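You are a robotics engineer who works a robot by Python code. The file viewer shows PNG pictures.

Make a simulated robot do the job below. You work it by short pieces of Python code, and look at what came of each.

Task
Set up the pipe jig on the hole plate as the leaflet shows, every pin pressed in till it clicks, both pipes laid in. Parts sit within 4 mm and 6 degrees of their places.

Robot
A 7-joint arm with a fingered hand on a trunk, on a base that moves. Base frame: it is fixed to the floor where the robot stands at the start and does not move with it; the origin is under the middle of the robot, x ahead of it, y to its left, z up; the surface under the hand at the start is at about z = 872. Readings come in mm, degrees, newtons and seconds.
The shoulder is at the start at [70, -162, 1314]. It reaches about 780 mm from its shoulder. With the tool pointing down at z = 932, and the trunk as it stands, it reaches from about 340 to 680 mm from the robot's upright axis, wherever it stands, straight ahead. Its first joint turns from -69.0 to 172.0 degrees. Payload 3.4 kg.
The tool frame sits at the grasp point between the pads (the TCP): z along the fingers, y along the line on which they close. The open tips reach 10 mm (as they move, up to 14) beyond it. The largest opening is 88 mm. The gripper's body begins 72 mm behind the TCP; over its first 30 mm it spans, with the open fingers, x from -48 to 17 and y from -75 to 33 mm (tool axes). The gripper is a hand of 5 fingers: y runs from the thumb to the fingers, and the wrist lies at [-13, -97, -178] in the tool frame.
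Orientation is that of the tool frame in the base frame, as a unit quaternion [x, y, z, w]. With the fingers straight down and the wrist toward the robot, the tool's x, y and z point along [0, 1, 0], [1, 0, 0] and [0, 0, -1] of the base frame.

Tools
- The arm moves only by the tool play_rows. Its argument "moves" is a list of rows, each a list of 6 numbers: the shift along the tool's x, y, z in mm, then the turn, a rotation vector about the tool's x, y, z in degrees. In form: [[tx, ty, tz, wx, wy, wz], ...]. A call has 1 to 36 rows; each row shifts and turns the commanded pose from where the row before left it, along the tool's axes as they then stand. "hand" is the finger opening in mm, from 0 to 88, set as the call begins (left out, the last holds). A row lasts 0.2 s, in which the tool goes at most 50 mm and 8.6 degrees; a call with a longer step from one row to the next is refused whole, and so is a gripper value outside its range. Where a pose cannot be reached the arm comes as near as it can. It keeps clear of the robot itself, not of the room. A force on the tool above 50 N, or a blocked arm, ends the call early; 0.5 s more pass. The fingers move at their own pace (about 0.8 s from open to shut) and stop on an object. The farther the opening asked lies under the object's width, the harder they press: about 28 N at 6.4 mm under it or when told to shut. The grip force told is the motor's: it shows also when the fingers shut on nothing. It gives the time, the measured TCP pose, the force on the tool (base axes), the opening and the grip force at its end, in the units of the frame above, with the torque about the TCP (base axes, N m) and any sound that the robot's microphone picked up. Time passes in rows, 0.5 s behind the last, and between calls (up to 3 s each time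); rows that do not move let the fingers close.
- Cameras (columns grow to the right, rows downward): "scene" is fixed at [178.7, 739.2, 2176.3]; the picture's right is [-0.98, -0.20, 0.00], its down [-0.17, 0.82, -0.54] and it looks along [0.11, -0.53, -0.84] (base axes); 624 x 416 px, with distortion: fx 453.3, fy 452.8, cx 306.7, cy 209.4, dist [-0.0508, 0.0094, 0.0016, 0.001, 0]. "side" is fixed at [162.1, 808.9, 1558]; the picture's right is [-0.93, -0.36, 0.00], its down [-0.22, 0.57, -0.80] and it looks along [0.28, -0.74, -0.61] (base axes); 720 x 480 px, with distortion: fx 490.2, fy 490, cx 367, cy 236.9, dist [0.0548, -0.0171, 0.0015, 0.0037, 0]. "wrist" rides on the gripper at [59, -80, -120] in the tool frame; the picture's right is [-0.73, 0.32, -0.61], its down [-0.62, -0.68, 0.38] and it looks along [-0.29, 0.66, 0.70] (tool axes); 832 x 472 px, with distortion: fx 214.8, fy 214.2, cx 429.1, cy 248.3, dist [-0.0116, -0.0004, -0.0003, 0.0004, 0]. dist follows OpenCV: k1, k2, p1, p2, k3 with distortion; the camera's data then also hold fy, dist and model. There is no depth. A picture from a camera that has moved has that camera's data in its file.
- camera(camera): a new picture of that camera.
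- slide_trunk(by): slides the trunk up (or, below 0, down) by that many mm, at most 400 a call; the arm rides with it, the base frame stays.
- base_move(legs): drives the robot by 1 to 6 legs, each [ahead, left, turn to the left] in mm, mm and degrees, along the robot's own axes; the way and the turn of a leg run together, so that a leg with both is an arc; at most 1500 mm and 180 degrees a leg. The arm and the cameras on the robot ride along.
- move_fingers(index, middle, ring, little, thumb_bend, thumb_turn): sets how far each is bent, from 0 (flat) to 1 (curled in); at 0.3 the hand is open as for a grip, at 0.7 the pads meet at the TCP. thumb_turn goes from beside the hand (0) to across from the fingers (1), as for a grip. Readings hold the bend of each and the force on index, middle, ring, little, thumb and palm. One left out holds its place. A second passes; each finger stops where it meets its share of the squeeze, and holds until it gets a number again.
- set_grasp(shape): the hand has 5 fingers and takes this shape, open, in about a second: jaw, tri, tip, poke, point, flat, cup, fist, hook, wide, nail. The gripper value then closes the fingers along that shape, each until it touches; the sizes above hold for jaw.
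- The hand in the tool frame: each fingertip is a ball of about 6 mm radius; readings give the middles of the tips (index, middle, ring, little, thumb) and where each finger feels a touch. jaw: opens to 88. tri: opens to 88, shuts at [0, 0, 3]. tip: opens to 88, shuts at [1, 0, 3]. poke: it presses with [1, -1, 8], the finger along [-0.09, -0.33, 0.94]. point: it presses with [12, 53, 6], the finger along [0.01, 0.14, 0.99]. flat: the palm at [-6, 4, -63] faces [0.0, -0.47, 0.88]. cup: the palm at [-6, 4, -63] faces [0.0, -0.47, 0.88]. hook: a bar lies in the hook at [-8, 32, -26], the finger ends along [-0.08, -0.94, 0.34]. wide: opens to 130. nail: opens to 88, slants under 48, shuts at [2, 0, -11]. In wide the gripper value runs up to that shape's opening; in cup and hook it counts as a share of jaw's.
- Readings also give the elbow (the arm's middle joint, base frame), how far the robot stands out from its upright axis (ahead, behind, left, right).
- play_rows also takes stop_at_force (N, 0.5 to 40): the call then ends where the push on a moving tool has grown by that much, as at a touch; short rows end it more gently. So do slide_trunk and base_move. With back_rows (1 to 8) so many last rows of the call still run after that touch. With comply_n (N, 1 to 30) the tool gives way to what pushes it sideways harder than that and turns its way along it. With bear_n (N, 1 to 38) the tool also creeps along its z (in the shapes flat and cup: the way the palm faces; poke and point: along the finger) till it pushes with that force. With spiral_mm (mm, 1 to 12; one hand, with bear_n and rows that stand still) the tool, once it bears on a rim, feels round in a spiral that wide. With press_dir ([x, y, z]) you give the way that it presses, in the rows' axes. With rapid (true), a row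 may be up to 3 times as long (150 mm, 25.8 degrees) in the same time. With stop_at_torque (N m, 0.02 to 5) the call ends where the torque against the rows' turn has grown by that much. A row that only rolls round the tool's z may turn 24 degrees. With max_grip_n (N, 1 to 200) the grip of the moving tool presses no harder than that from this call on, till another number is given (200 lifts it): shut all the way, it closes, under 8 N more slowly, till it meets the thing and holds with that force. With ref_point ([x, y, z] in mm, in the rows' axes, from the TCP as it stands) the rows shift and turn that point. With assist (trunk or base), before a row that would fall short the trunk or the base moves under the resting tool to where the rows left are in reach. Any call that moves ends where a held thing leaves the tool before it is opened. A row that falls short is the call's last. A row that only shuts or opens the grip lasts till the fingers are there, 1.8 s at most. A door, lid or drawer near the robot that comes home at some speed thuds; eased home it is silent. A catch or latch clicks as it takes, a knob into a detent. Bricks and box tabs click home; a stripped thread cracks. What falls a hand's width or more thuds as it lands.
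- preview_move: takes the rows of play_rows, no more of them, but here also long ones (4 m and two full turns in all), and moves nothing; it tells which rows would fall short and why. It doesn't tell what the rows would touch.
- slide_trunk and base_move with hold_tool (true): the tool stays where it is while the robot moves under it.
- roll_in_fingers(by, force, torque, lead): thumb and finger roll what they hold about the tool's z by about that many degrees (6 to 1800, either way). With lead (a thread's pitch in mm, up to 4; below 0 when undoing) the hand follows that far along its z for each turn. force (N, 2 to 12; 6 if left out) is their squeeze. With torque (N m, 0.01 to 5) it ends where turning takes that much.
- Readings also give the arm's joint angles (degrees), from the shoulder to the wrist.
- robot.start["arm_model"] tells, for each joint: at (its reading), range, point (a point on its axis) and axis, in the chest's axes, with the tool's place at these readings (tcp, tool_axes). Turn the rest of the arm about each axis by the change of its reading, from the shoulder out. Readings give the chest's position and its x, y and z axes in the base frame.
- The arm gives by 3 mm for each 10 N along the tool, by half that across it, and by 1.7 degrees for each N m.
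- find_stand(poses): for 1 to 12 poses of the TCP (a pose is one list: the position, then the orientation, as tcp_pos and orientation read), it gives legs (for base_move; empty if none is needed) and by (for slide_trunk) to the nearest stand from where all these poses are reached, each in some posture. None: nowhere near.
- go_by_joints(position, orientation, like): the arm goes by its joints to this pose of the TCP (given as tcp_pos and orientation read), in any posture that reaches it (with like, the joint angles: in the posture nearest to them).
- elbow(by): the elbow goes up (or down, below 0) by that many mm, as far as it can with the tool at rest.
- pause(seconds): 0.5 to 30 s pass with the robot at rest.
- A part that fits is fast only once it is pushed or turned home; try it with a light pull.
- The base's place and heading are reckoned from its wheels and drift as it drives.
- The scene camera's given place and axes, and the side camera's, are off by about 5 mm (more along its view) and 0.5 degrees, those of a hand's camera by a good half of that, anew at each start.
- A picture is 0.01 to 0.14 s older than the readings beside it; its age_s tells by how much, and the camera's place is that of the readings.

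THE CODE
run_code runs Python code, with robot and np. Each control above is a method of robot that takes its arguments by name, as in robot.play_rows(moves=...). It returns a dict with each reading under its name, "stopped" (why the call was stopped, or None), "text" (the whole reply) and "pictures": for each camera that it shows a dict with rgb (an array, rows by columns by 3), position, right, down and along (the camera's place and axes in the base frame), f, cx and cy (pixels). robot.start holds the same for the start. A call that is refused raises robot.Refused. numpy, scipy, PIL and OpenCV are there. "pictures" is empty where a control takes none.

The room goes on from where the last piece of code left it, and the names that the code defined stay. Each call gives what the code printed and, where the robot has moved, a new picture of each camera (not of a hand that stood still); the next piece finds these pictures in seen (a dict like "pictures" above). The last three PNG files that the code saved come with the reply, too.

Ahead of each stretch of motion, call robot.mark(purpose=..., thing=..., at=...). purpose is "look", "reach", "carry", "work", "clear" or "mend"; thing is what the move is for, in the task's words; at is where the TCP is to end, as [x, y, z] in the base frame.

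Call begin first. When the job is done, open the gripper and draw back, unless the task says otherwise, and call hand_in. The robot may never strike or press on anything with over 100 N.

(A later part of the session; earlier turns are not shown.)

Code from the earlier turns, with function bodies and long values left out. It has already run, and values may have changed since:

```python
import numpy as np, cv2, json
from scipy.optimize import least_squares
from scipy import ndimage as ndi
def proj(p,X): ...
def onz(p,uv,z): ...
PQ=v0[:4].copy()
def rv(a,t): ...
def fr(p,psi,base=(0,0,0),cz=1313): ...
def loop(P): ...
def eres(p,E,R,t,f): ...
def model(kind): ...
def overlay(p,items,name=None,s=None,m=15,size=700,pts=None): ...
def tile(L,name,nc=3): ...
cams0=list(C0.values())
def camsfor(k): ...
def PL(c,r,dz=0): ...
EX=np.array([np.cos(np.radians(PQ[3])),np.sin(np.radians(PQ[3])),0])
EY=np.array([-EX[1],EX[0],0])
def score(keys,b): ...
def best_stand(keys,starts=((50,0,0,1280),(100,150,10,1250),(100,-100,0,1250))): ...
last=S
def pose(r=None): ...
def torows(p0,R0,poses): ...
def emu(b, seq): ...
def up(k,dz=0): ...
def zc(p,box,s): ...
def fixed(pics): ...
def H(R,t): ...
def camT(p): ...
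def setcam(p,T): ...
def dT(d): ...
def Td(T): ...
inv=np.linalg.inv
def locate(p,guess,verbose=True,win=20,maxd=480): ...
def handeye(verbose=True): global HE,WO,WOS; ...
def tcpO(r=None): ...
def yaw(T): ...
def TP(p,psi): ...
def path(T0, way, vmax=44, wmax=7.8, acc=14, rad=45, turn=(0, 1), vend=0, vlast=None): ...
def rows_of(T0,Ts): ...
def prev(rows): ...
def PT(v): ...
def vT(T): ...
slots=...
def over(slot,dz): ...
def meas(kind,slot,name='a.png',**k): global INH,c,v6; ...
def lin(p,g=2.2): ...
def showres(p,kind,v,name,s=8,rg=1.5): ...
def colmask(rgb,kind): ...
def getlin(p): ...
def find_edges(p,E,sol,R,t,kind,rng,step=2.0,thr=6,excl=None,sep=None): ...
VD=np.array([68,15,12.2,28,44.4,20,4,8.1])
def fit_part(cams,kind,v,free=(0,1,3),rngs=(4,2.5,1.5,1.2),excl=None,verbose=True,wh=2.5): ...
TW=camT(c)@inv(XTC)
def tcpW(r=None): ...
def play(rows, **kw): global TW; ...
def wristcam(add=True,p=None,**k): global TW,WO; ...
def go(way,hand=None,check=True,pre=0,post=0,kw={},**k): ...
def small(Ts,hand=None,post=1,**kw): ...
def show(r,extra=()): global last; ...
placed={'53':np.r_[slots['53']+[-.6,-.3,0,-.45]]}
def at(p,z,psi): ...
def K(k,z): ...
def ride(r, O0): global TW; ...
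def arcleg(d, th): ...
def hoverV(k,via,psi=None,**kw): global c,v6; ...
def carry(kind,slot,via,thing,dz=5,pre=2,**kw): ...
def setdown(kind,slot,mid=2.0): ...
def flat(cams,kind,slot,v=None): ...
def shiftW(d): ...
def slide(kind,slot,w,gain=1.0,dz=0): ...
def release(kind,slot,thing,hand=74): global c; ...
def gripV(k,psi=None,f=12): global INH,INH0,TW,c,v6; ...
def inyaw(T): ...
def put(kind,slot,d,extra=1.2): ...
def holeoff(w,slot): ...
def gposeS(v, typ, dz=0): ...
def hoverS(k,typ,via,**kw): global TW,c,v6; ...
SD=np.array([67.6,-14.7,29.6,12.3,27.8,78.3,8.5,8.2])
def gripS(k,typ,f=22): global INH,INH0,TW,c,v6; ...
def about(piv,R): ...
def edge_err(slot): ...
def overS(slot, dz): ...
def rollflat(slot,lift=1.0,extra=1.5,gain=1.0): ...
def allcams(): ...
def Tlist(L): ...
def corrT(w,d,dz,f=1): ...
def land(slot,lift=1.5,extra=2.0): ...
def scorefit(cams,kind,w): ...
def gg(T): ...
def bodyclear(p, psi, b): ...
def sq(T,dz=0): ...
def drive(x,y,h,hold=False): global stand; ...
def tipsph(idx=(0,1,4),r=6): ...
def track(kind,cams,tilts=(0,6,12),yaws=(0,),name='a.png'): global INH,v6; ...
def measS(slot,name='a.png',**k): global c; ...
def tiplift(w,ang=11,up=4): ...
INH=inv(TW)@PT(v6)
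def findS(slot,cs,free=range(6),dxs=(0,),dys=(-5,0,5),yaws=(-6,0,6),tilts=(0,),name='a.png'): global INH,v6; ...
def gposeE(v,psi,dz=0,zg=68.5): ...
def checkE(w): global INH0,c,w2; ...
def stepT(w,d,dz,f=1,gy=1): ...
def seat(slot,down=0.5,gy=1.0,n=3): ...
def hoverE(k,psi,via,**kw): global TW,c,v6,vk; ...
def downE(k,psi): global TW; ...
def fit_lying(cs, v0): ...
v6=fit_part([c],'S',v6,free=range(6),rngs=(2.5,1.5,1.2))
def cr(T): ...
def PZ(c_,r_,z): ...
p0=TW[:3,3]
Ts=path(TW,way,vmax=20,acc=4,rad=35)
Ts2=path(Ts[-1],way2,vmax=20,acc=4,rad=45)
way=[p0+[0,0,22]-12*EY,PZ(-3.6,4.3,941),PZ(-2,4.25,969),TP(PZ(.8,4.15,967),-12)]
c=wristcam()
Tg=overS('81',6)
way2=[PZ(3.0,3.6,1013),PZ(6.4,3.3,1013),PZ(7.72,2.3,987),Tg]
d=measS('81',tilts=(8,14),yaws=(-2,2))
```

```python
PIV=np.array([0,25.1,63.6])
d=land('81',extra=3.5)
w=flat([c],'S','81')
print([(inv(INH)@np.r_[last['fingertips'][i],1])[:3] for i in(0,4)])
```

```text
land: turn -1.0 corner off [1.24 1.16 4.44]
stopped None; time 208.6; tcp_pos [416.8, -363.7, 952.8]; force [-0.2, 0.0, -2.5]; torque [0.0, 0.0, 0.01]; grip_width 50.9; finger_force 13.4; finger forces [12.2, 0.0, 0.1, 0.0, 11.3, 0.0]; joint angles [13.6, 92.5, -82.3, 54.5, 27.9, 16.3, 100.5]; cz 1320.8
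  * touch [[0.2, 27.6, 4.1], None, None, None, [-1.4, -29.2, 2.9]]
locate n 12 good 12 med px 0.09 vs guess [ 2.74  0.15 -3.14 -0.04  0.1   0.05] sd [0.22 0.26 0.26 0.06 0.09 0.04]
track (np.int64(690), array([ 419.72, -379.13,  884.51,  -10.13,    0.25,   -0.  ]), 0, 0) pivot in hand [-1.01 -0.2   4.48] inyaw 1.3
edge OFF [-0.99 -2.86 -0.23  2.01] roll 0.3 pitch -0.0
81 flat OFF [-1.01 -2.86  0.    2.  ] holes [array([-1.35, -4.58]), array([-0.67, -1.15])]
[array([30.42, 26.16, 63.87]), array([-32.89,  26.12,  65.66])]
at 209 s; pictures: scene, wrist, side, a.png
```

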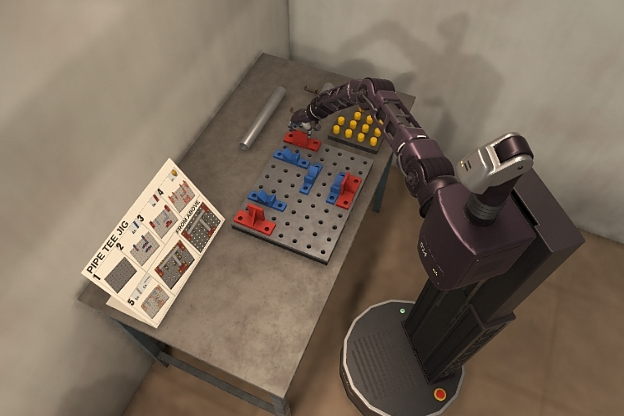

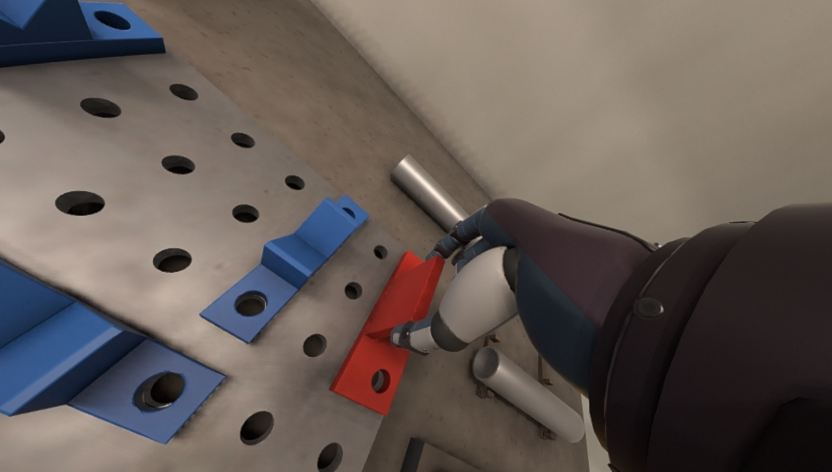

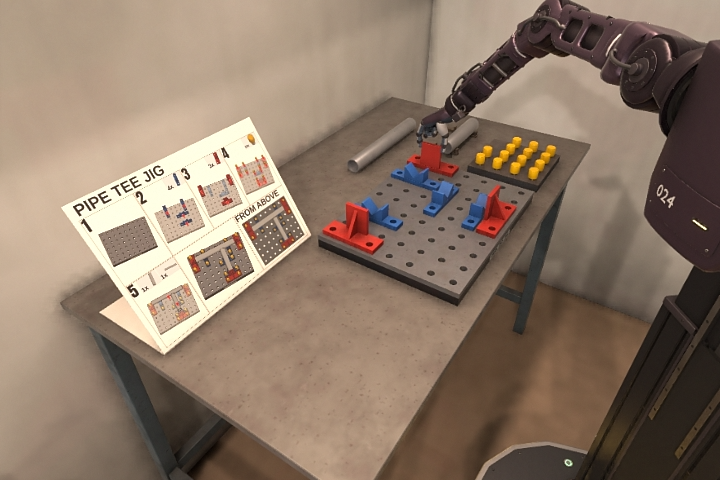

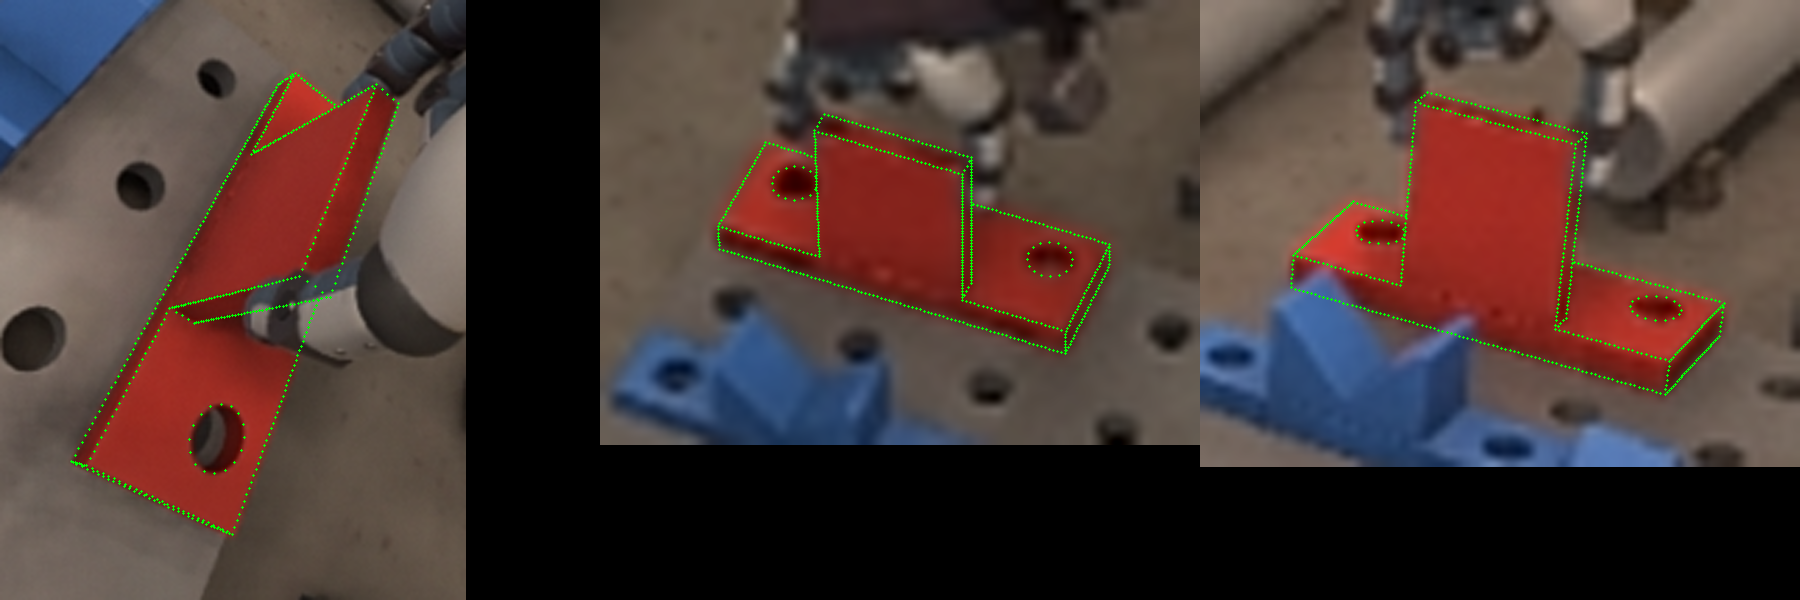

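```python
piv=(PT(v6)@np.r_[PIV,1])[:3];goal=(PT(slots['81'])@np.r_[PIV,1])[:3];sh=goal-piv;sh[2]=0;print(sh)
Ts=[H(np.eye(3),sh*.8*f+[0,0,z])@about(piv,rv([0,0,1],np.radians(-1.2*f)))@TW for f,z in((.15,1.3),(.6,1.8),(1,1.8))]
small(Ts,post=1)
d=measS('81',tilts=(0,),yaws=(0,2))
w=flat([c],'S','81')
```

```text
[1.91 2.97 0.  ]
stopped None; time 209.9; tcp_pos [419.8, -360.6, 955.5]; force [0.7, -0.7, -5.5]; torque [-0.06, -0.05, 0.02]; grip_width 49.9; finger_force 13.0; finger forces [11.5, 0.0, 0.0, 0.1, 11.0, 0.1]; joint angles [13.5, 92.9, -81.2, 55.5, 25.4, 15.1, 103.3]; cz 1320.5
  * touch [[0.2, 27.0, 4.1], None, None, None, [2.4, -29.9, 2.9]]
locate n 13 good 12 med px 0.09 vs guess [-0.34 -0.23  1.01  0.24 -0.44 -0.25] sd [0.22 0.26 0.27 0.06 0.09 0.04]
track (np.int64(709), array([ 421.12, -373.95,  884.59,  -13.23,    0.49,    0.06]), 0, 2) pivot in hand [ 0.27 -0.33  4.82] inyaw -1.1
edge OFF [ 0.4   2.32 -0.21 -1.09] roll 0.5 pitch 0.1
81 flat OFF [ 0.39  2.22  0.   -1.08] holes [array([0.6 , 3.14]), array([0.18, 1.29])]
at 210 s; pictures: scene, wrist, side, a.png
```

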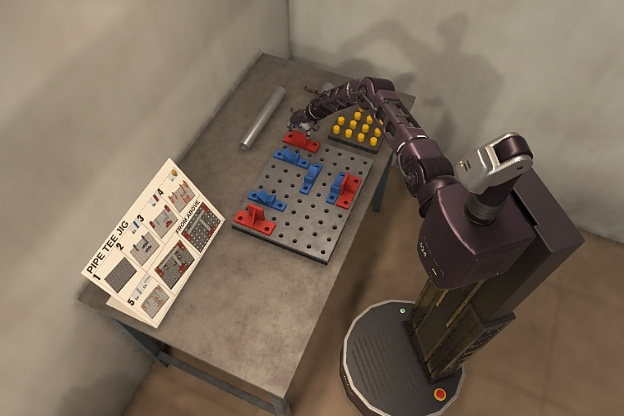

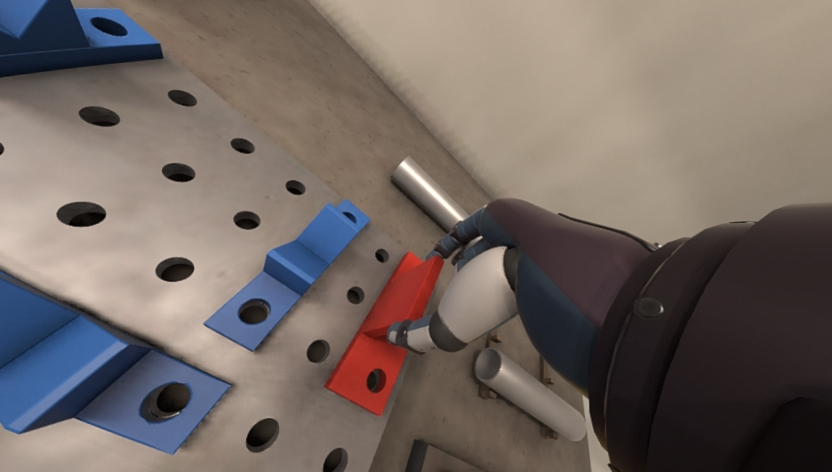

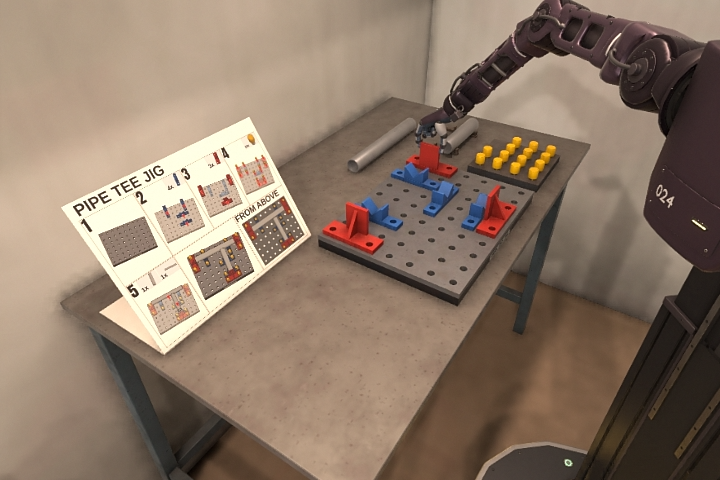

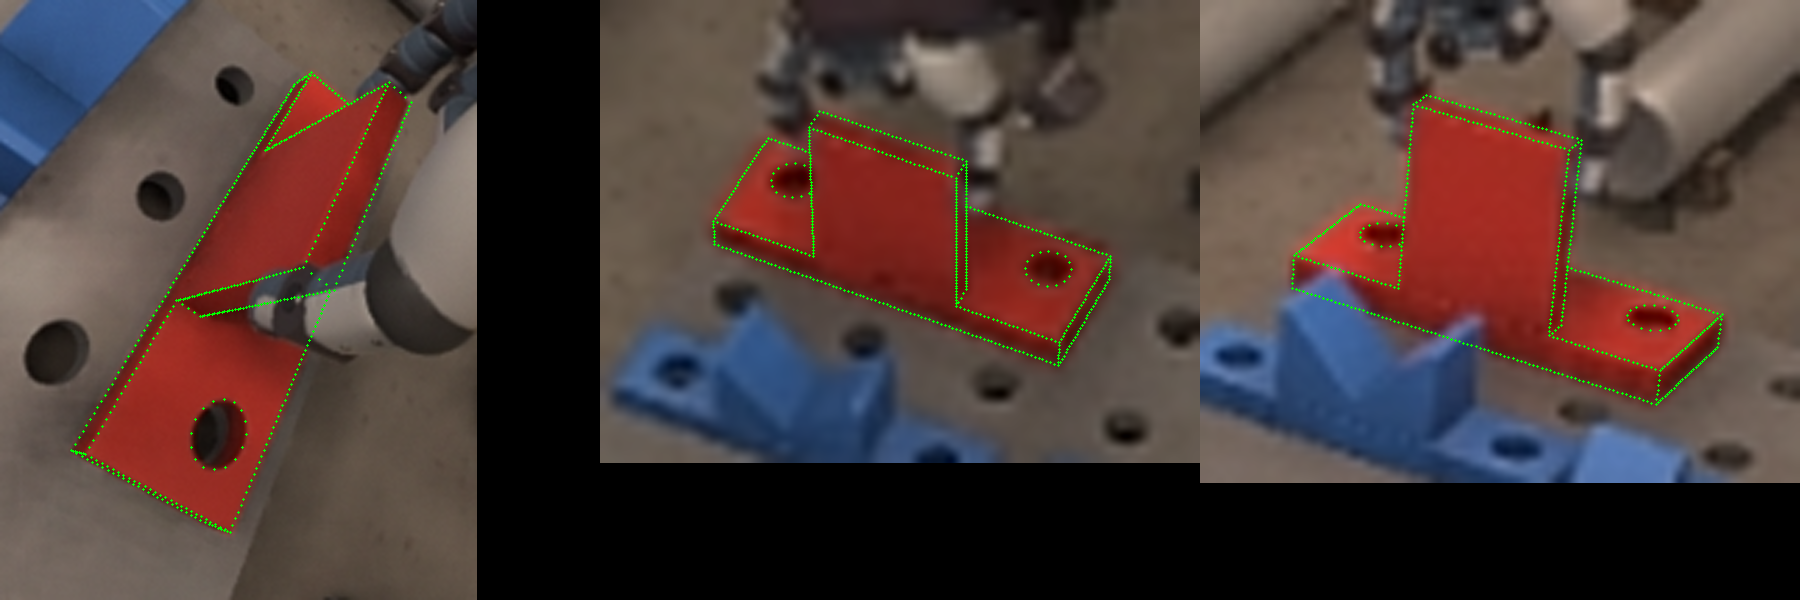

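```python
print(SD,VD)
piv=(PT(v6)@np.r_[PIV,1])[:3]
sh=-3.9*EY+.3*EX*0
Ts=[H(np.eye(3),sh*f+[0,0,z])@about(piv,rv([0,0,1],np.radians(1.4*f)))@TW for f,z in((.1,-1.6),(.55,-2.6),(1,-2.6))]
small(Ts,post=1)
d=measS('81',tilts=(0,),yaws=(0,2))
w=flat([c],'S','81')
```

```text
[ 67.6 -14.7  29.6  12.3  27.8  78.3   8.5   8.2] [68.  15.  12.2 28.  44.4 20.   4.   8.1]
stopped None; time 210.9; tcp_pos [416.7, -363.3, 954.1]; force [1.4, 1.9, 0.8]; torque [-0.05, -0.04, -0.01]; grip_width 49.5; finger_force 13.2; finger forces [12.6, 0.1, 0.0, 0.0, 12.0, 0.1]; joint angles [13.3, 92.0, -81.9, 53.3, 26.9, 17.3, 101.4]; cz 1322.5
  * touch [[0.1, 26.7, 3.1], None, None, None, [1.2, -29.3, 2.6]]
locate n 12 good 12 med px 0.10 vs guess [-0.45 -1.04 -2.17 -0.19  0.16  0.36] sd [0.24 0.27 0.28 0.06 0.09 0.05]
track (np.int64(692), array([ 420.23, -376.3 ,  884.16,  -11.81,    0.37,    0.1 ]), 0, 2) pivot in hand [ 0.66 -0.09  4.36] inyaw -0.6
edge OFF [-0.48 -0.03 -0.61  0.33] roll 0.4 pitch 0.1
81 flat OFF [-0.53  0.08  0.    0.33] holes [array([-0.59, -0.2 ]), array([-0.46,  0.37])]
at 211 s; pictures: scene, wrist, side, a.png
```

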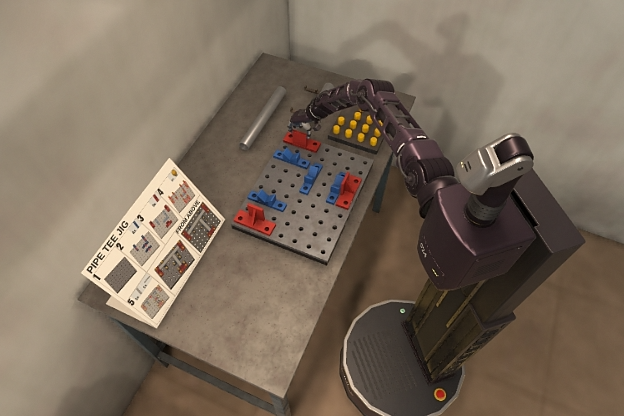

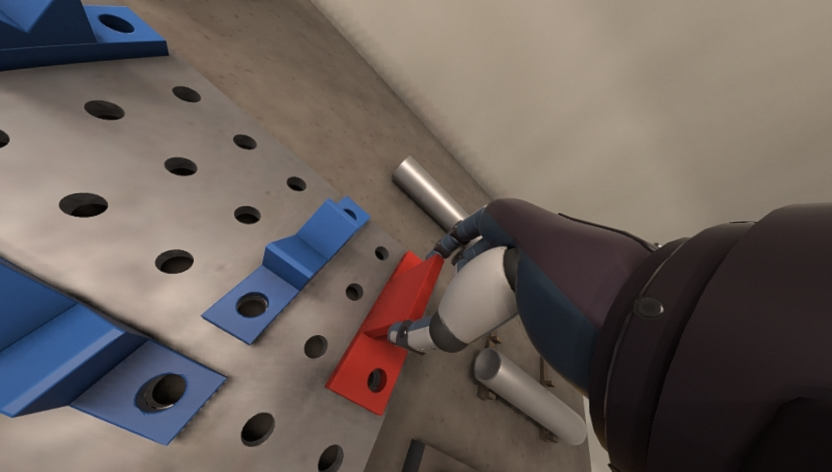

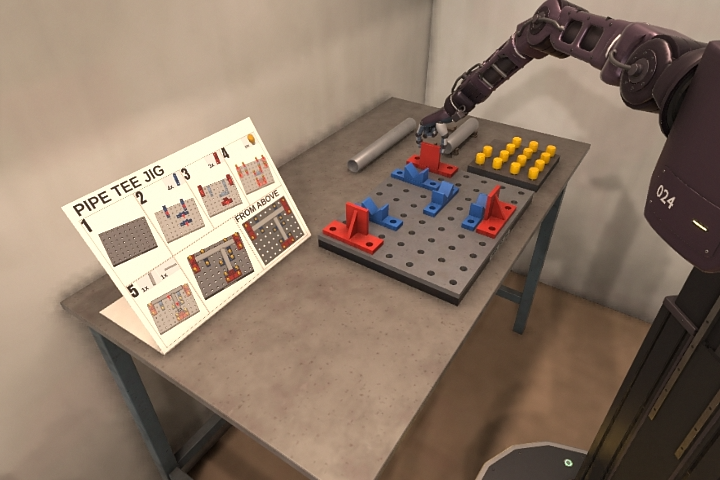

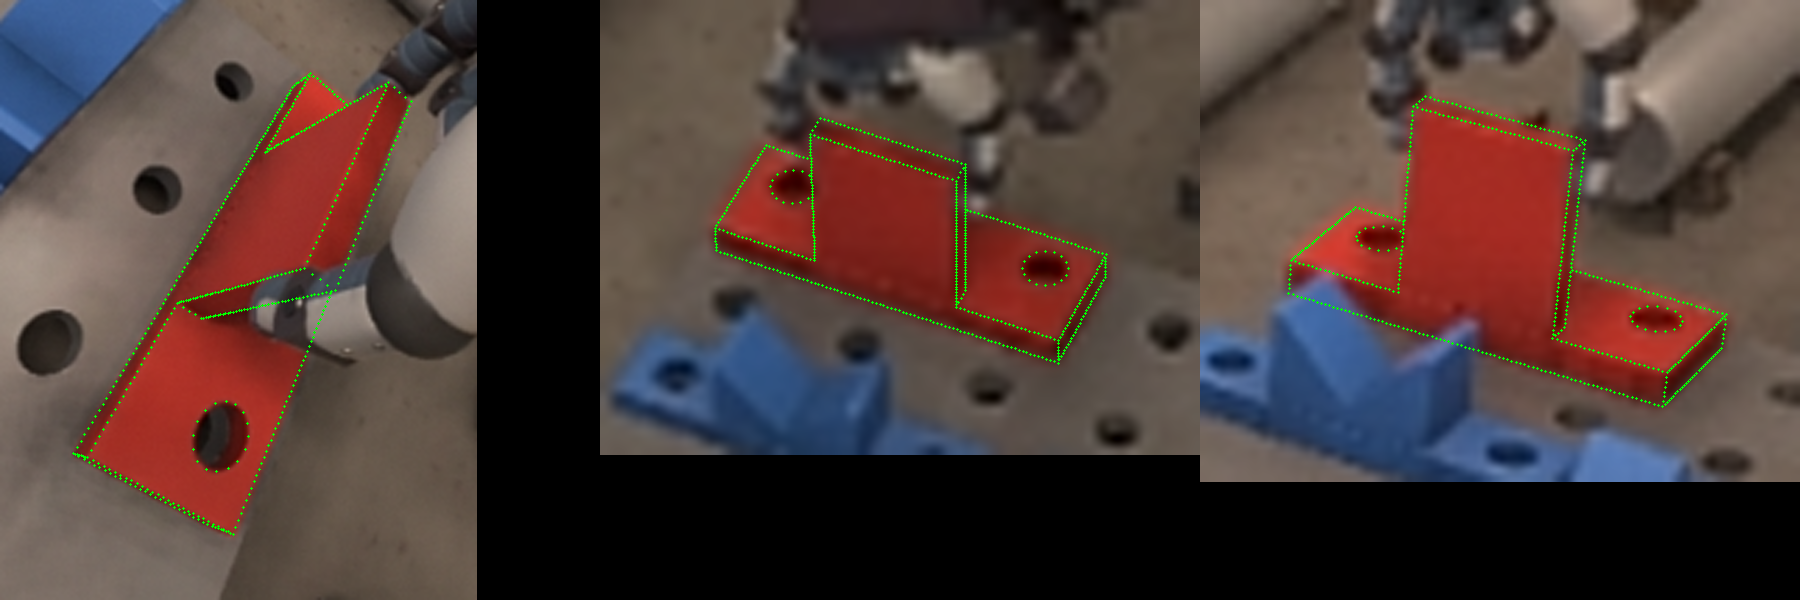

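```python
play([[0]*6],max_grip_n=4)
release('S','81','end stop',hand=70)
for s_ in ('61','53'): placed[s_]=flat([c],'V',s_,placed[s_])
fx=fixed(seen);print(type(fx),[p['f'] for p in fx], [p['f'] for p in cams0])
```

```text
stopped None; time 211.5; tcp_pos [416.3, -363.6, 953.9]; force [0.6, 1.8, 0.5]; torque [0.0, -0.03, -0.03]; grip_width 50.5; finger_force 5.2; finger forces [6.5, 0.0, 0.0, 0.0, 6.5, 0.0]; joint angles [13.2, 92.0, -81.9, 53.3, 26.9, 17.3, 101.5]; cz 1322.4
  * mean force [0.96, 1.9, 0.34]
  * touch [[1.4, 27.2, 4.1], None, None, None, [-0.5, -28.6, 2.2]]
stopped None; time 213.7; tcp_pos [418.4, -363.7, 953.3]; force [-0.1, -0.5, 0.2]; torque [-0.03, 0.02, 0.02]; grip_width 72.5; finger_force 0.1; finger forces [0.0, 0.1, 0.0, 0.1, 0.0, 0.0]; joint angles [13.2, 91.8, -81.7, 52.9, 26.2, 17.5, 102.1]; cz 1321.1
  * mean force [0.18, 0.24, -0.01]
locate n 12 good 12 med px 0.10 vs guess [ 0.58  0.72  0.83 -0.03 -0.01  0.02] sd [0.22 0.26 0.27 0.06 0.09 0.05]
81 flat OFF [-0.88 -1.27  0.    1.38] holes [array([-1.12, -2.45]), array([-0.64, -0.08])]
61 flat OFF [-0.19 -1.33  0.   -1.  ] holes [array([-0.  , -0.48]), array([-0.38, -2.18])]
53 flat OFF [-0.5   0.29  0.   -0.03] holes [array([-0.53,  0.3 ]), array([-0.48,  0.29])]
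<class 'list'> [453.3, 490.2] [453.3, 490.2, 214.8]
at 214 s; pictures: scene, wrist, side
```

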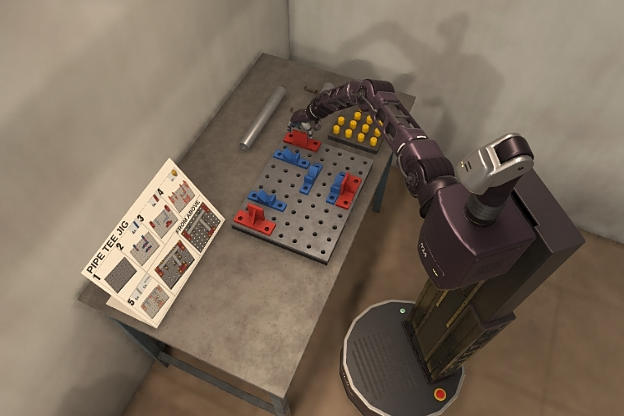

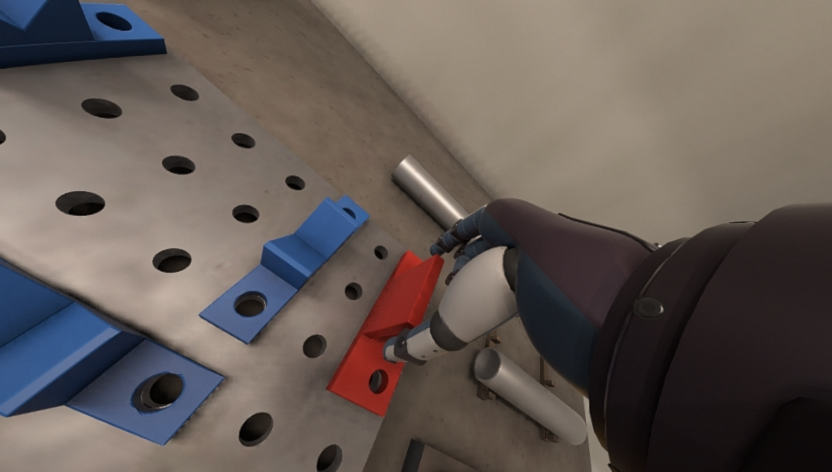

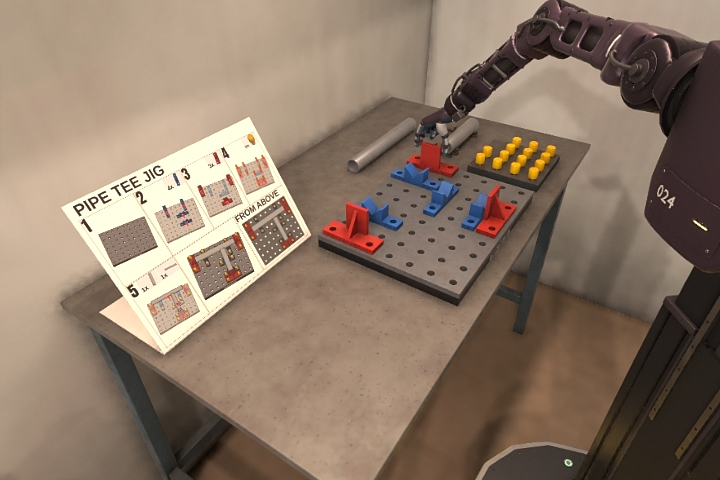

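```python
fx=fixed(seen)
ims=[]
for p in fx+cams0[:2]:
    U=proj(p,np.array([[100,-400,850],[360,-420,850],[340,-660,905],[80,-640,905]],float));x0,y0=(U.min(0)-8).astype(int);x1,y1=(U.max(0)+8).astype(int)
    im=cv2.resize(np.ascontiguousarray(p['rgb'][y0:y1,x0:x1]),None,fx=7,fy=7,interpolation=cv2.INTER_CUBIC);ims.append(im);print(x0,y0,x1,y1)
tile(ims[:2],'a.png');tile(ims[2:],'b.png')
```

```text
311 81 407 163
448 114 578 202
311 81 407 163
448 114 578 202
at 214 s; pictures: a.png, b.png
```

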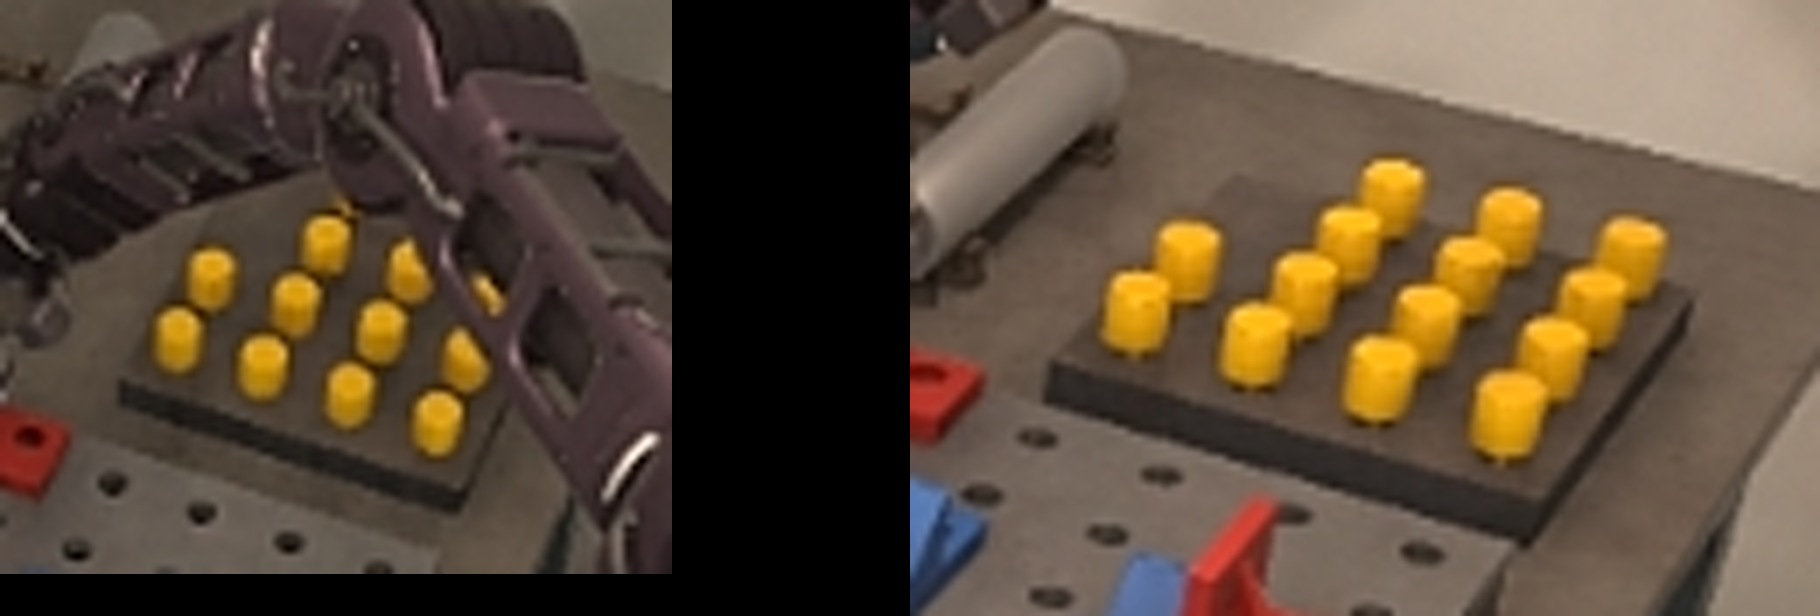

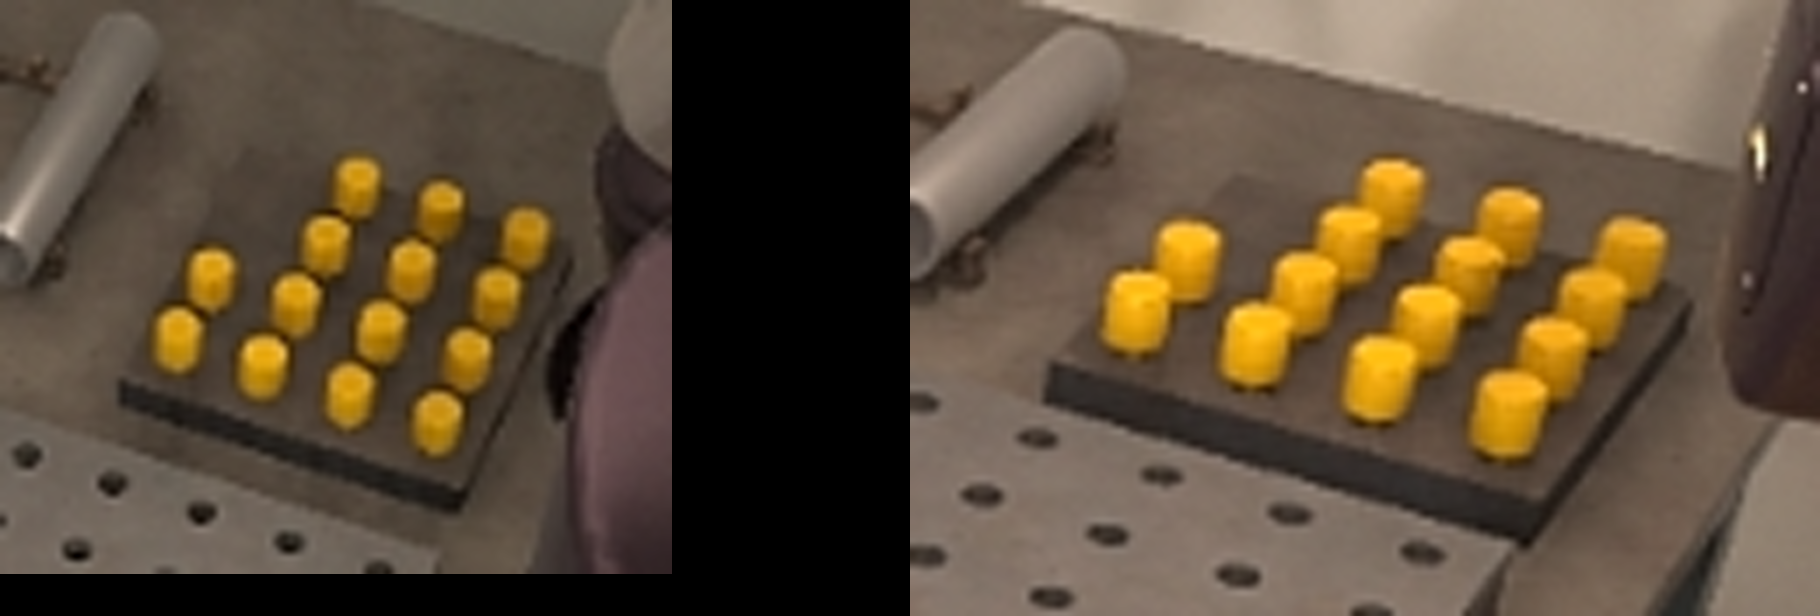

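```python
from scipy.spatial import ConvexHull
GP=[(i,j) for i in range(4) for j in range(4) if not(i==3 and j>=2)]   # i: away from the robot, j: away from the plate
def pinxy(g,i,j):
    a=np.radians(g[2]);return g[:2]+g[3]*i*np.array([np.cos(a),np.sin(a)])-g[4]*j*np.array([-np.sin(a),np.cos(a)])
cir=np.c_[np.cos(np.linspace(0,2*np.pi,48,endpoint=False)),np.sin(np.linspace(0,2*np.pi,48,endpoint=False))]
def cyl(xy,r,z0,z1): return np.vstack([np.c_[xy+r*cir,np.full(48,z)] for z in(z0,z1)])
def sdist(U,Q):
    e=ConvexHull(U).equations;return (Q@e[:,:2].T+e[:,2]).max(1)
def yel(p):
    l=getlin(p);return l[...,0]*.6+l[...,1]*.4-l[...,2]*1.25
obs=[]
for p in cams0[:2]:
    U=proj(p,np.array([[100,-400,850],[360,-420,850],[340,-660,905],[80,-640,905]],float));x0,y0=(U.min(0)-4).astype(int);x1,y1=(U.max(0)+4).astype(int)
    y=yel(p)[y0:y1,x0:x1];yy,xx=np.mgrid[y0:y1,x0:x1];loc=ndi.maximum_filter(ndi.gaussian_filter(y,.8),5)
    m=loc>40;obs.append((p,np.c_[xx[m],yy[m]].astype(float),np.clip((y/loc)[m]*1.1,0,1)))
def rs(g):
    out=[]
    for p,Q,y in obs:
        d=np.min([sdist(proj(p,cyl(pinxy(g,*ij),g[5],g[6],g[7])),Q) for ij in GP],0)
        out.append(1/(1+np.exp(np.clip(d/g[8],-30,30)))-y)
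    return np.concatenate(out)
a=onz(cams0[1],np.array([[448+(1512-910)/7,114+385/7]]),905)[0];print(a)
g=np.array([a[0],a[1],-12,50,50,13,880,905,.6])
s=least_squares(rs,g,loss='soft_l1',f_scale=.15,diff_step=None,x_scale=[1,1,.3,.3,.3,.3,1,1,.1]);g=s.x;print(g,np.std(s.fun))
GR=g.copy()
ims=[overlay(p,[],pts=np.vstack([cyl(pinxy(g,*ij),g[5],g[6],g[7])[::3] for ij in GP]),size=900,m=8) for p in cams0[:2]];tile(ims,'a.png')
print([pinxy(g,*ij).round(1) for ij in GP])
```

```text
[ 158.5  -421.12  905.  ]
[ 159.27 -427.75  -12.04   50.1    50.61   11.06  879.51  902.49    0.77] 0.13327613014195533
[array([ 159.3, -427.8]), array([ 148.7, -477.2]), array([ 138.2, -526.7]), array([ 127.6, -576.2]), array([ 208.3, -438.2]), array([ 197.7, -487.7]), array([ 187.2, -537.2]), array([ 176.6, -586.7]), array([ 257.3, -448.7]), array([ 246.7, -498.2]), array([ 236.2, -547.6]), array([ 225.6, -597.1]), array([ 306.3, -459.1]), array([ 295.7, -508.6])]
at 214 s; pictures: a.png
```

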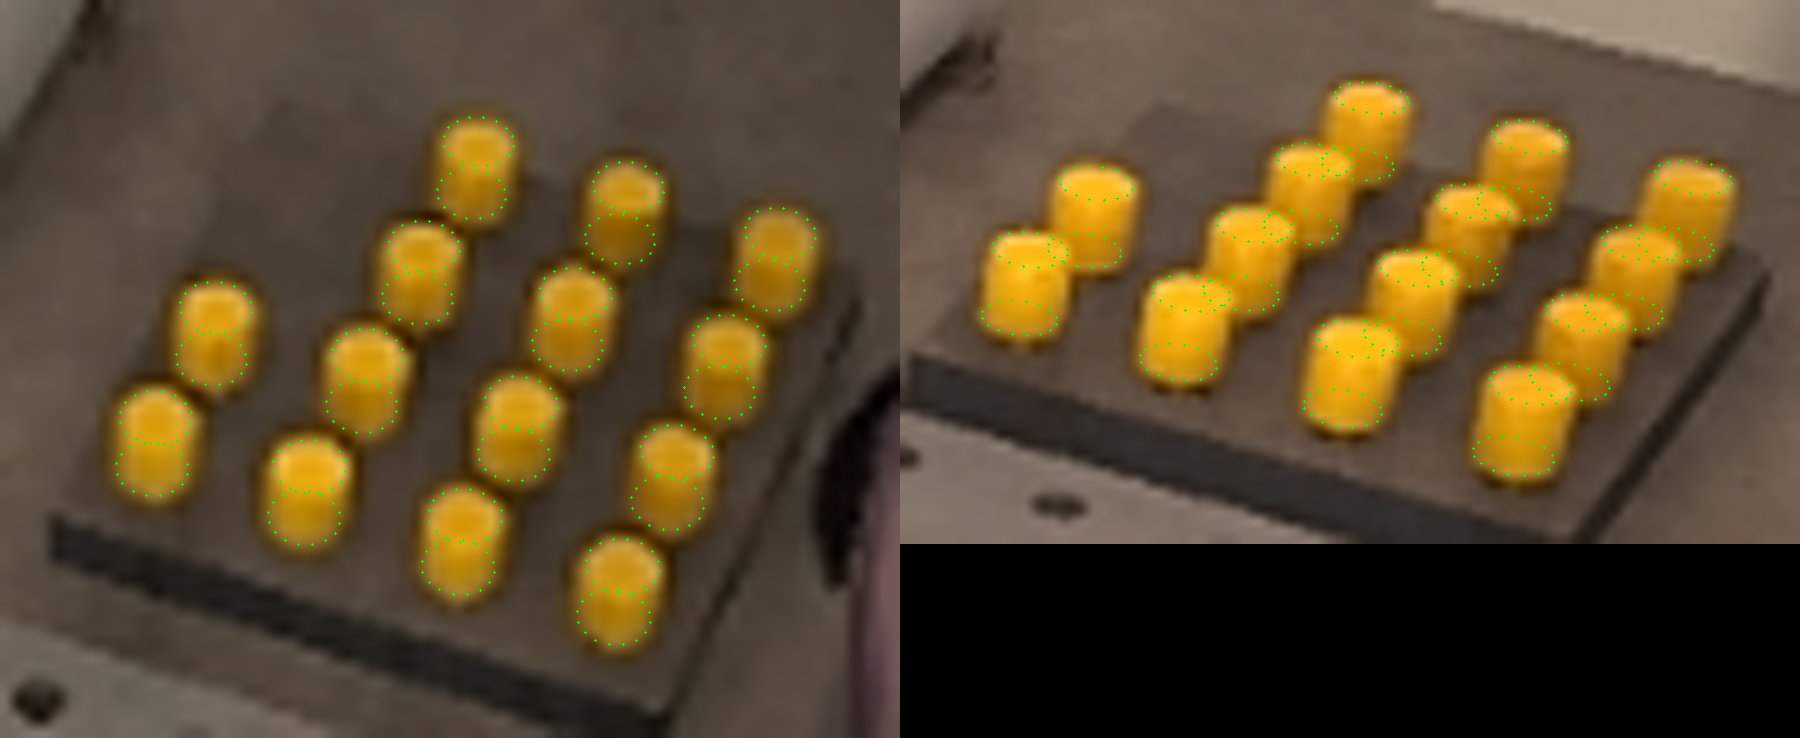

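```python
import time
t=time.time();print(fr(PL(0,0,30),78),time.time()-t)
print(robot.start['arm_model'])
```

```text
(np.float64(27.027699516113692), array([ 56.59,  17.64, -70.55,  57.42,  88.33, -53.6 , -53.05])) 0.005733966827392578
{'at': [75.76, 127.47, -72.5, 126.35, 100.24, -52.76, 0.33], 'range': [[-66.0, 170.0], [-23.0, 147.0], [-147.0, 147.0], [2.0, 144.0], [-164.0, 164.0], [-81.0, 81.0], [-172.0, 172.0]], 'point': [[71.0, -91.9, 0.2], [71.0, -158.5, 0.3], [16.3, -232.0, 14.4], [-88.1, -420.1, 50.3], [-4.5, -447.9, 55.2], [173.1, -447.3, 54.4], [206.1, -447.5, 10.5]], 'axis': [[0.0, -1.0, 0.0024], [-0.2467, -0.0023, -0.9691], [-0.5895, -0.7933, 0.152], [0.004, 0.1853, 0.9827], [1.0, 0.0032, -0.0046], [0.0032, -1.0, 0.0076], [0.6015, -0.0041, -0.7988]], 'slides': [False, False, False, False, False, False, False], 'tcp': [269.9, -435.6, -123.5], 'tool_axes': [[0.0014, 1.0, -0.0041], [1.0, -0.0014, -0.0003], [-0.0003, -0.0041, -1.0]]}
at 214 s; pictures: none, as the robot has not moved
```

```python
HOLES=[(0,0),(0,2),(2,0),(2,2),(6,0),(6,2),(8,0),(8,2),(4,3),(6,3),(4,5),(6,5),(4,6),(6,6)]
def handpts(w,shape='tri'):
    h=w/2+6;ch=[[(7,h,3,6.5),(8,h+7,-12,7),(10,h+17,-32,8),(11,25,-62,9)],[(-7,h,3,6.5),(-8,h+7,-12,7),(-9,h+17,-32,8),(-8,25,-62,9)],
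      [(-25,25,-62,9),(-24,22,-27,8),(-22,0,-29,7),(-21,-6,-47,6)],[(-40,22,-66,8),(-36,18,-38,7),(-33,0,-38,7),(-31,-7,-52,6)],
      [(0,-h,3,7),(0,-h-7,-14,8),(-2,-h-17,-38,12),(-5,-35,-75,16)]]
    return np.vstack([np.linspace(a,b,8) for c_ in ch for a,b in zip(c_[:-1],c_[1:])])
def obstacles():
    O_=[]
    for s_,v in slots.items():
        T=PT(v)
        for so in model('S' if s_ in('01','81','56') else 'V')[1]: O_.append(ConvexHull(so@T[:3,:3].T+T[:3,3]))
    return O_
OB=obstacles()
def surf(h,n=2.):
    P=[]
    for s_ in h.simplices:
        a,b,c_=h.points[s_];k=int(max(np.linalg.norm(b-a),np.linalg.norm(c_-a))/n)+1
        u,v=np.meshgrid(np.linspace(0,1,k+1),np.linspace(0,1,k+1));m=u+v<=1.001;P.append(a+u[m,None]*(b-a)+v[m,None]*(c_-a))
    return np.vstack(P)
from scipy.spatial import cKDTree
OBP=np.vstack([surf(h) for h in OB]);OBT=cKDTree(OBP)
def clear(T,w,extra=None):
    Pn=handpts(w);X=Pn[:,:3]@T[:3,:3].T+T[:3,3];d=OBT.query(X)[0]-Pn[:,3]
    return d.min()
phis=np.arange(-60,136,15)
print('      ',phis)
for h_ in HOLES: print(h_,np.array([clear(TP(PL(*h_,31),f-12.14),32) for f in phis]).round().astype(int))
```

```text
[-60 -45 -30 -15   0  15  30  45  60  75  90 105 120 135]
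(0, 0) [ -6  -6  -4   3   4  -5 -12 -12  -6   4   9   9   9   9]
(0, 2) [ -7  -7  -7  -6  -8  -6  -6  -6  -5   2   8  -2 -11 -12]
(2, 0) [ 4 -3 -7 -7 -7 -7 -7 -3  4 10 10  4 -2 -7]
(2, 2) [-2 -7 -6 -7 -6 -7 -6 -7 -2  4  6  8  4 -3]
(6, 0) [ 4 -3 -7 -7 -7 -7 -7 -3  4 10 10  4 -2 -7]
(6, 2) [-2 -7 -6 -7 -6 -7 -6 -7 -2  4  6  8  4 -3]
(8, 0) [-11 -12  -9   0   6   9   9   9   9   9   3  -5  -7  -7]
(8, 2) [ 9  9  9  6  0 -7 -7 -8 -8 -4 -8 -6 -6 -6]
(4, 3) [-6 -7 -2  4  6  8  4 -3 -7 -7 -7 -7 -7 -3]
(6, 3) [-7 -3  4 10 10  4 -2 -7 -6 -7 -6 -7 -6 -7]
(4, 5) [ -6  -7  -6   1   6  -1 -10 -12  -9  -7  -7  -7  -7  -3]
(6, 5) [-12 -12  -5   4   9   4  -2  -7  -6  -7  -6  -7  -7  -7]
(4, 6) [ -7  -8  -8  -4  -8  -6  -6  -6  -4   3   4  -5 -12 -12]
(6, 6) [ 9  9  9  9  3 -5 -7 -7 -7 -6 -8 -6 -6 -6]
at 214 s; pictures: none, as the robot has not moved
```

```python
PHI={(0,0):88,(0,2):88,(2,0):75,(2,2):88,(6,0):75,(6,2):88,(8,0):45,(4,6):83,(8,2):-18,(4,3):10,(6,3):-3,(4,5):0,(6,5):0,(6,6):-12}
GA=HOLES[:7]+[(4,6)];GB=[h_ for h_ in HOLES if h_ not in GA]
corner=[(0,0),(0,3),(2,3),(3,0),(3,1)]
def need(grp,phs):
    N=[(PL(*h_,z),PHI[h_]-12.14) for h_ in grp for z in(30,100)]
    N+=[(np.r_[pinxy(GR,*ij),z],f-12.14) for ij in corner for z in(895,985) for f in phs]
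    return N
def marg(N,b,cut=-1e9):
    m=1e9
    for p,psi in N:
        m=min(m,fr(p,psi,b[:3],b[3])[0])
        if m<cut: break
    return m
rng=np.random.default_rng(0)
def search(N,x0,n=500,sc=(40,40,10,25),umax=100):
    best=np.array(x0,float);bm=marg(N,best)
    for i in range(n):
        b=best+rng.normal(size=4)*np.array(sc)*(1 if i<n/2 else .4)
        if b[:2]@EX[:2]>umax or not 1200<b[3]<1450: continue
        m=marg(N,b,bm)
        if m>bm: best,bm=b,m
    return best.round(),bm
t=time.time()
print('all',search(need(HOLES,(45,)),(0,0,0,1313),300),time.time()-t)
print('A',search(need(GA,(45,)),(0,0,0,1313),300))
print('B',search(need(GB,(45,)),(0,0,0,1313),300))
```

```text
all (array([  57., -194.,   18., 1438.]), np.float64(9.842043913782572)) 5.058583736419678
A (array([  46., -191.,   22., 1439.]), np.float64(11.504587251404223))
B (array([-254., -120.,  -15., 1220.]), np.float64(13.905758123446631))
at 214 s; pictures: none, as the robot has not moved
```

```python
def marg2(grp,b,cut=-1e9,pins=corner):
    m=marg(need(grp,()),b,cut)
    for ij in pins:
        if m<cut: break
        m=min(m,max(min(fr(np.r_[pinxy(GR,*ij),z],f-12.14,b[:3],b[3])[0] for z in(895,975)) for f in(-45,-20,0,20,45,70,90)))
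    return m
def search2(grp,x0,n=250,sc=(50,50,10,30),umax=100,pins=corner):
    best=np.array(x0,float);bm=marg2(grp,best,pins=pins)
    for i in range(n):
        b=best+rng.normal(size=4)*np.array(sc)*(1 if i<n/2 else .4)
        if b[:2]@EX[:2]>umax or not 1200<b[3]<1450: continue
        m=marg2(grp,b,bm,pins)
        if m>bm: best,bm=b,m
    return best.round(),round(bm,1)
for x0 in[(0,0,0,1313),(-100,-100,-10,1250),(50,-200,20,1430),(-50,-250,20,1300),(0,100,-30,1300)]:
    print(x0,'all',search2(HOLES,x0),'A',search2(GA,x0),'B',search2(GB,x0))
```

```text
(0, 0, 0, 1313) all (array([  26.,   15.,   12., 1448.]), np.float64(11.0)) A (array([  16.,    3.,   17., 1443.]), np.float64(16.0)) B (array([-402., -261.,   61., 1224.]), np.float64(26.0))
(-100, -100, -10, 1250) all (array([ -25., -205.,   50., 1448.]), np.float64(8.6)) A (array([ 120.,  160.,  -27., 1301.]), np.float64(7.2)) B (array([-262., -155.,  -14., 1204.]), np.float64(14.6))
(50, -200, 20, 1430) all (array([  44., -183.,   21., 1440.]), np.float64(10.7)) A (array([  58., -204.,   33., 1449.]), np.float64(14.0)) B (array([  39., -160.,   -9., 1449.]), np.float64(16.3))
(-50, -250, 20, 1300) all (array([  76., -116.,    6., 1444.]), np.float64(11.4)) A (array([  23., -318.,   57., 1435.]), np.float64(14.1)) B (array([-345., -365.,   99., 1298.]), np.float64(24.2))
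(0, 100, -30, 1300) all (array([  63.,   -4.,    1., 1448.]), np.float64(12.6)) A (array([  42.,  154.,   -5., 1280.]), np.float64(6.4)) B (array([-163.,  -14.,  -38., 1296.]), np.float64(14.8))
at 214 s; pictures: none, as the robot has not moved
```

```python
def table(b):
    print('stand',b)
    for h_ in HOLES:
        m,q=fr(PL(*h_,30),PHI[h_]-12.14,b[:3],b[3]);m2,_=fr(PL(*h_,110),PHI[h_]-12.14,b[:3],b[3]);print(h_,PHI[h_],round(m,1),round(m2,1),None if q is None else q.round())
    for ij in GP: print(ij,[int(min(fr(np.r_[pinxy(GR,*ij),z],f-12.14,b[:3],b[3])[0] for z in(895,975))) for f in(-45,-20,0,20,45,70,90)])
table((55,0,3,1440))
print(search2(HOLES,(55,0,3,1440),n=400,sc=(25,30,6,10)))
```

```text
stand (55, 0, 3, 1440)
(0, 0) 88 19.9 48.5 [ 34.  13. -47.  51.  70. -50. -65.]
(0, 2) 88 51.2 45.9 [ 43.  28. -92.  80.  63. -26. -20.]
(2, 0) 75 40.4 51.8 [  53.   36. -102.   68.  109.  -16.  -52.]
(2, 2) 88 56.6 39.1 [ 39.  43. -89.  87.  76. -23. -37.]
(6, 0) 75 28.0 41.6 [ 35.  54. -76.  58. 134. -37. -97.]
(6, 2) 88 42.3 44.9 [ 19.  62. -67.  79. 122. -34. -98.]
(8, 0) 45 28.3 50.7 [  2.  46. -11.  59.  93. -43. -72.]
(8, 2) -18 37.7 27.7 [-28.  46.  -9.  99.  -3. -43.  74.]
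(4, 3) 10 33.3 14.9 [-26.  23. -17. 111. -10. -48.  39.]
(6, 3) -3 34.2 16.0 [-31.  40. -17. 110. -13. -46.  68.]
(4, 5) 0 27.4 8.3 [-38.  25. -28. 117. -36. -53.  69.]
(6, 5) 0 26.2 9.9 [-40.  50. -33. 115. -37. -50.  96.]
(4, 6) 83 30.0 11.2 [  19.   62. -101.  114.  -26.  -20.   52.]
(6, 6) -12 18.5 8.7 [-48.  42. -31. 116. -45. -57. 104.]
(0, 0) [18, 20, 22, 17, 11, 8, 5]
(0, 1) [22, 23, 19, 16, 10, 7, 7]
(0, 2) [26, 26, 22, 14, -2, -18, -24]
(0, 3) [28, 21, 5, -15, -41, -58, -64]
(1, 0) [23, 24, 24, 20, 15, 12, 12]
(1, 1) [26, 26, 22, 19, 14, 7, 2]
(1, 2) [28, 28, 25, 13, -6, -25, -34]
(1, 3) [31, 20, 5, -17, -45, -65, -73]
(2, 0) [25, 28, 25, 21, 20, 17, 14]
(2, 1) [27, 30, 26, 24, 14, 0, -11]
(2, 2) [29, 29, 24, 9, -14, -37, -48]
(2, 3) [31, 17, 2, -23, -53, -76, -86]
(3, 0) [27, 29, 30, 27, 25, 11, 2]
(3, 1) [27, 31, 30, 24, 6, -16, -30]
(array([  78.,  -19.,   -3., 1450.]), np.float64(12.8))
at 214 s; pictures: none, as the robot has not moved
```

```python
def needP():
    N=[(PL(*h_,z),PHI[h_]-12.14) for h_ in HOLES for z in(28,92)]
    N+=[(np.r_[pinxy(GR,*ij),z],-25-12.14) for ij in corner for z in(893,960)]
    return N
NP=needP()
NQ=[((605,-485,872),-12),((605,-485,990),-12),(PL(4,1,45),-12),(PL(4,1,125),-12),((400,-600,878),-12),((400,-600,990),-12),(PL(5,3.5,45),78),(PL(5,3.5,120),78)]
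res=[]
for x in(-20,10,40,70):
  for y in(-110,-70,-30,10):
    for h in(-15,-5,5,15):
        a=max((marg(NP,(x,y,h,z),8),z) for z in(1400,1420,1440))
        if a[0]>11:
            b=max((marg(NQ,(x,y,h,z),0),z) for z in(1220,1260,1300,1340));res.append((round(a[0],1),a[1],round(b[0],1),b[1],x,y,h))
for r_ in sorted(res,reverse=True)[:25]: print(r_)
```

```text
(np.float64(12.6), 1440, np.float64(6.7), 1300, 70, 10, -5)
(np.float64(12.0), 1440, np.float64(5.1), 1340, 40, -30, 5)
(np.float64(11.9), 1440, np.float64(7.0), 1340, 70, -30, -5)
(np.float64(11.7), 1440, np.float64(4.2), 1260, 40, 10, 5)
(np.float64(11.2), 1440, np.float64(1.7), 1340, 70, -30, 5)
at 214 s; pictures: none, as the robot has not moved
```

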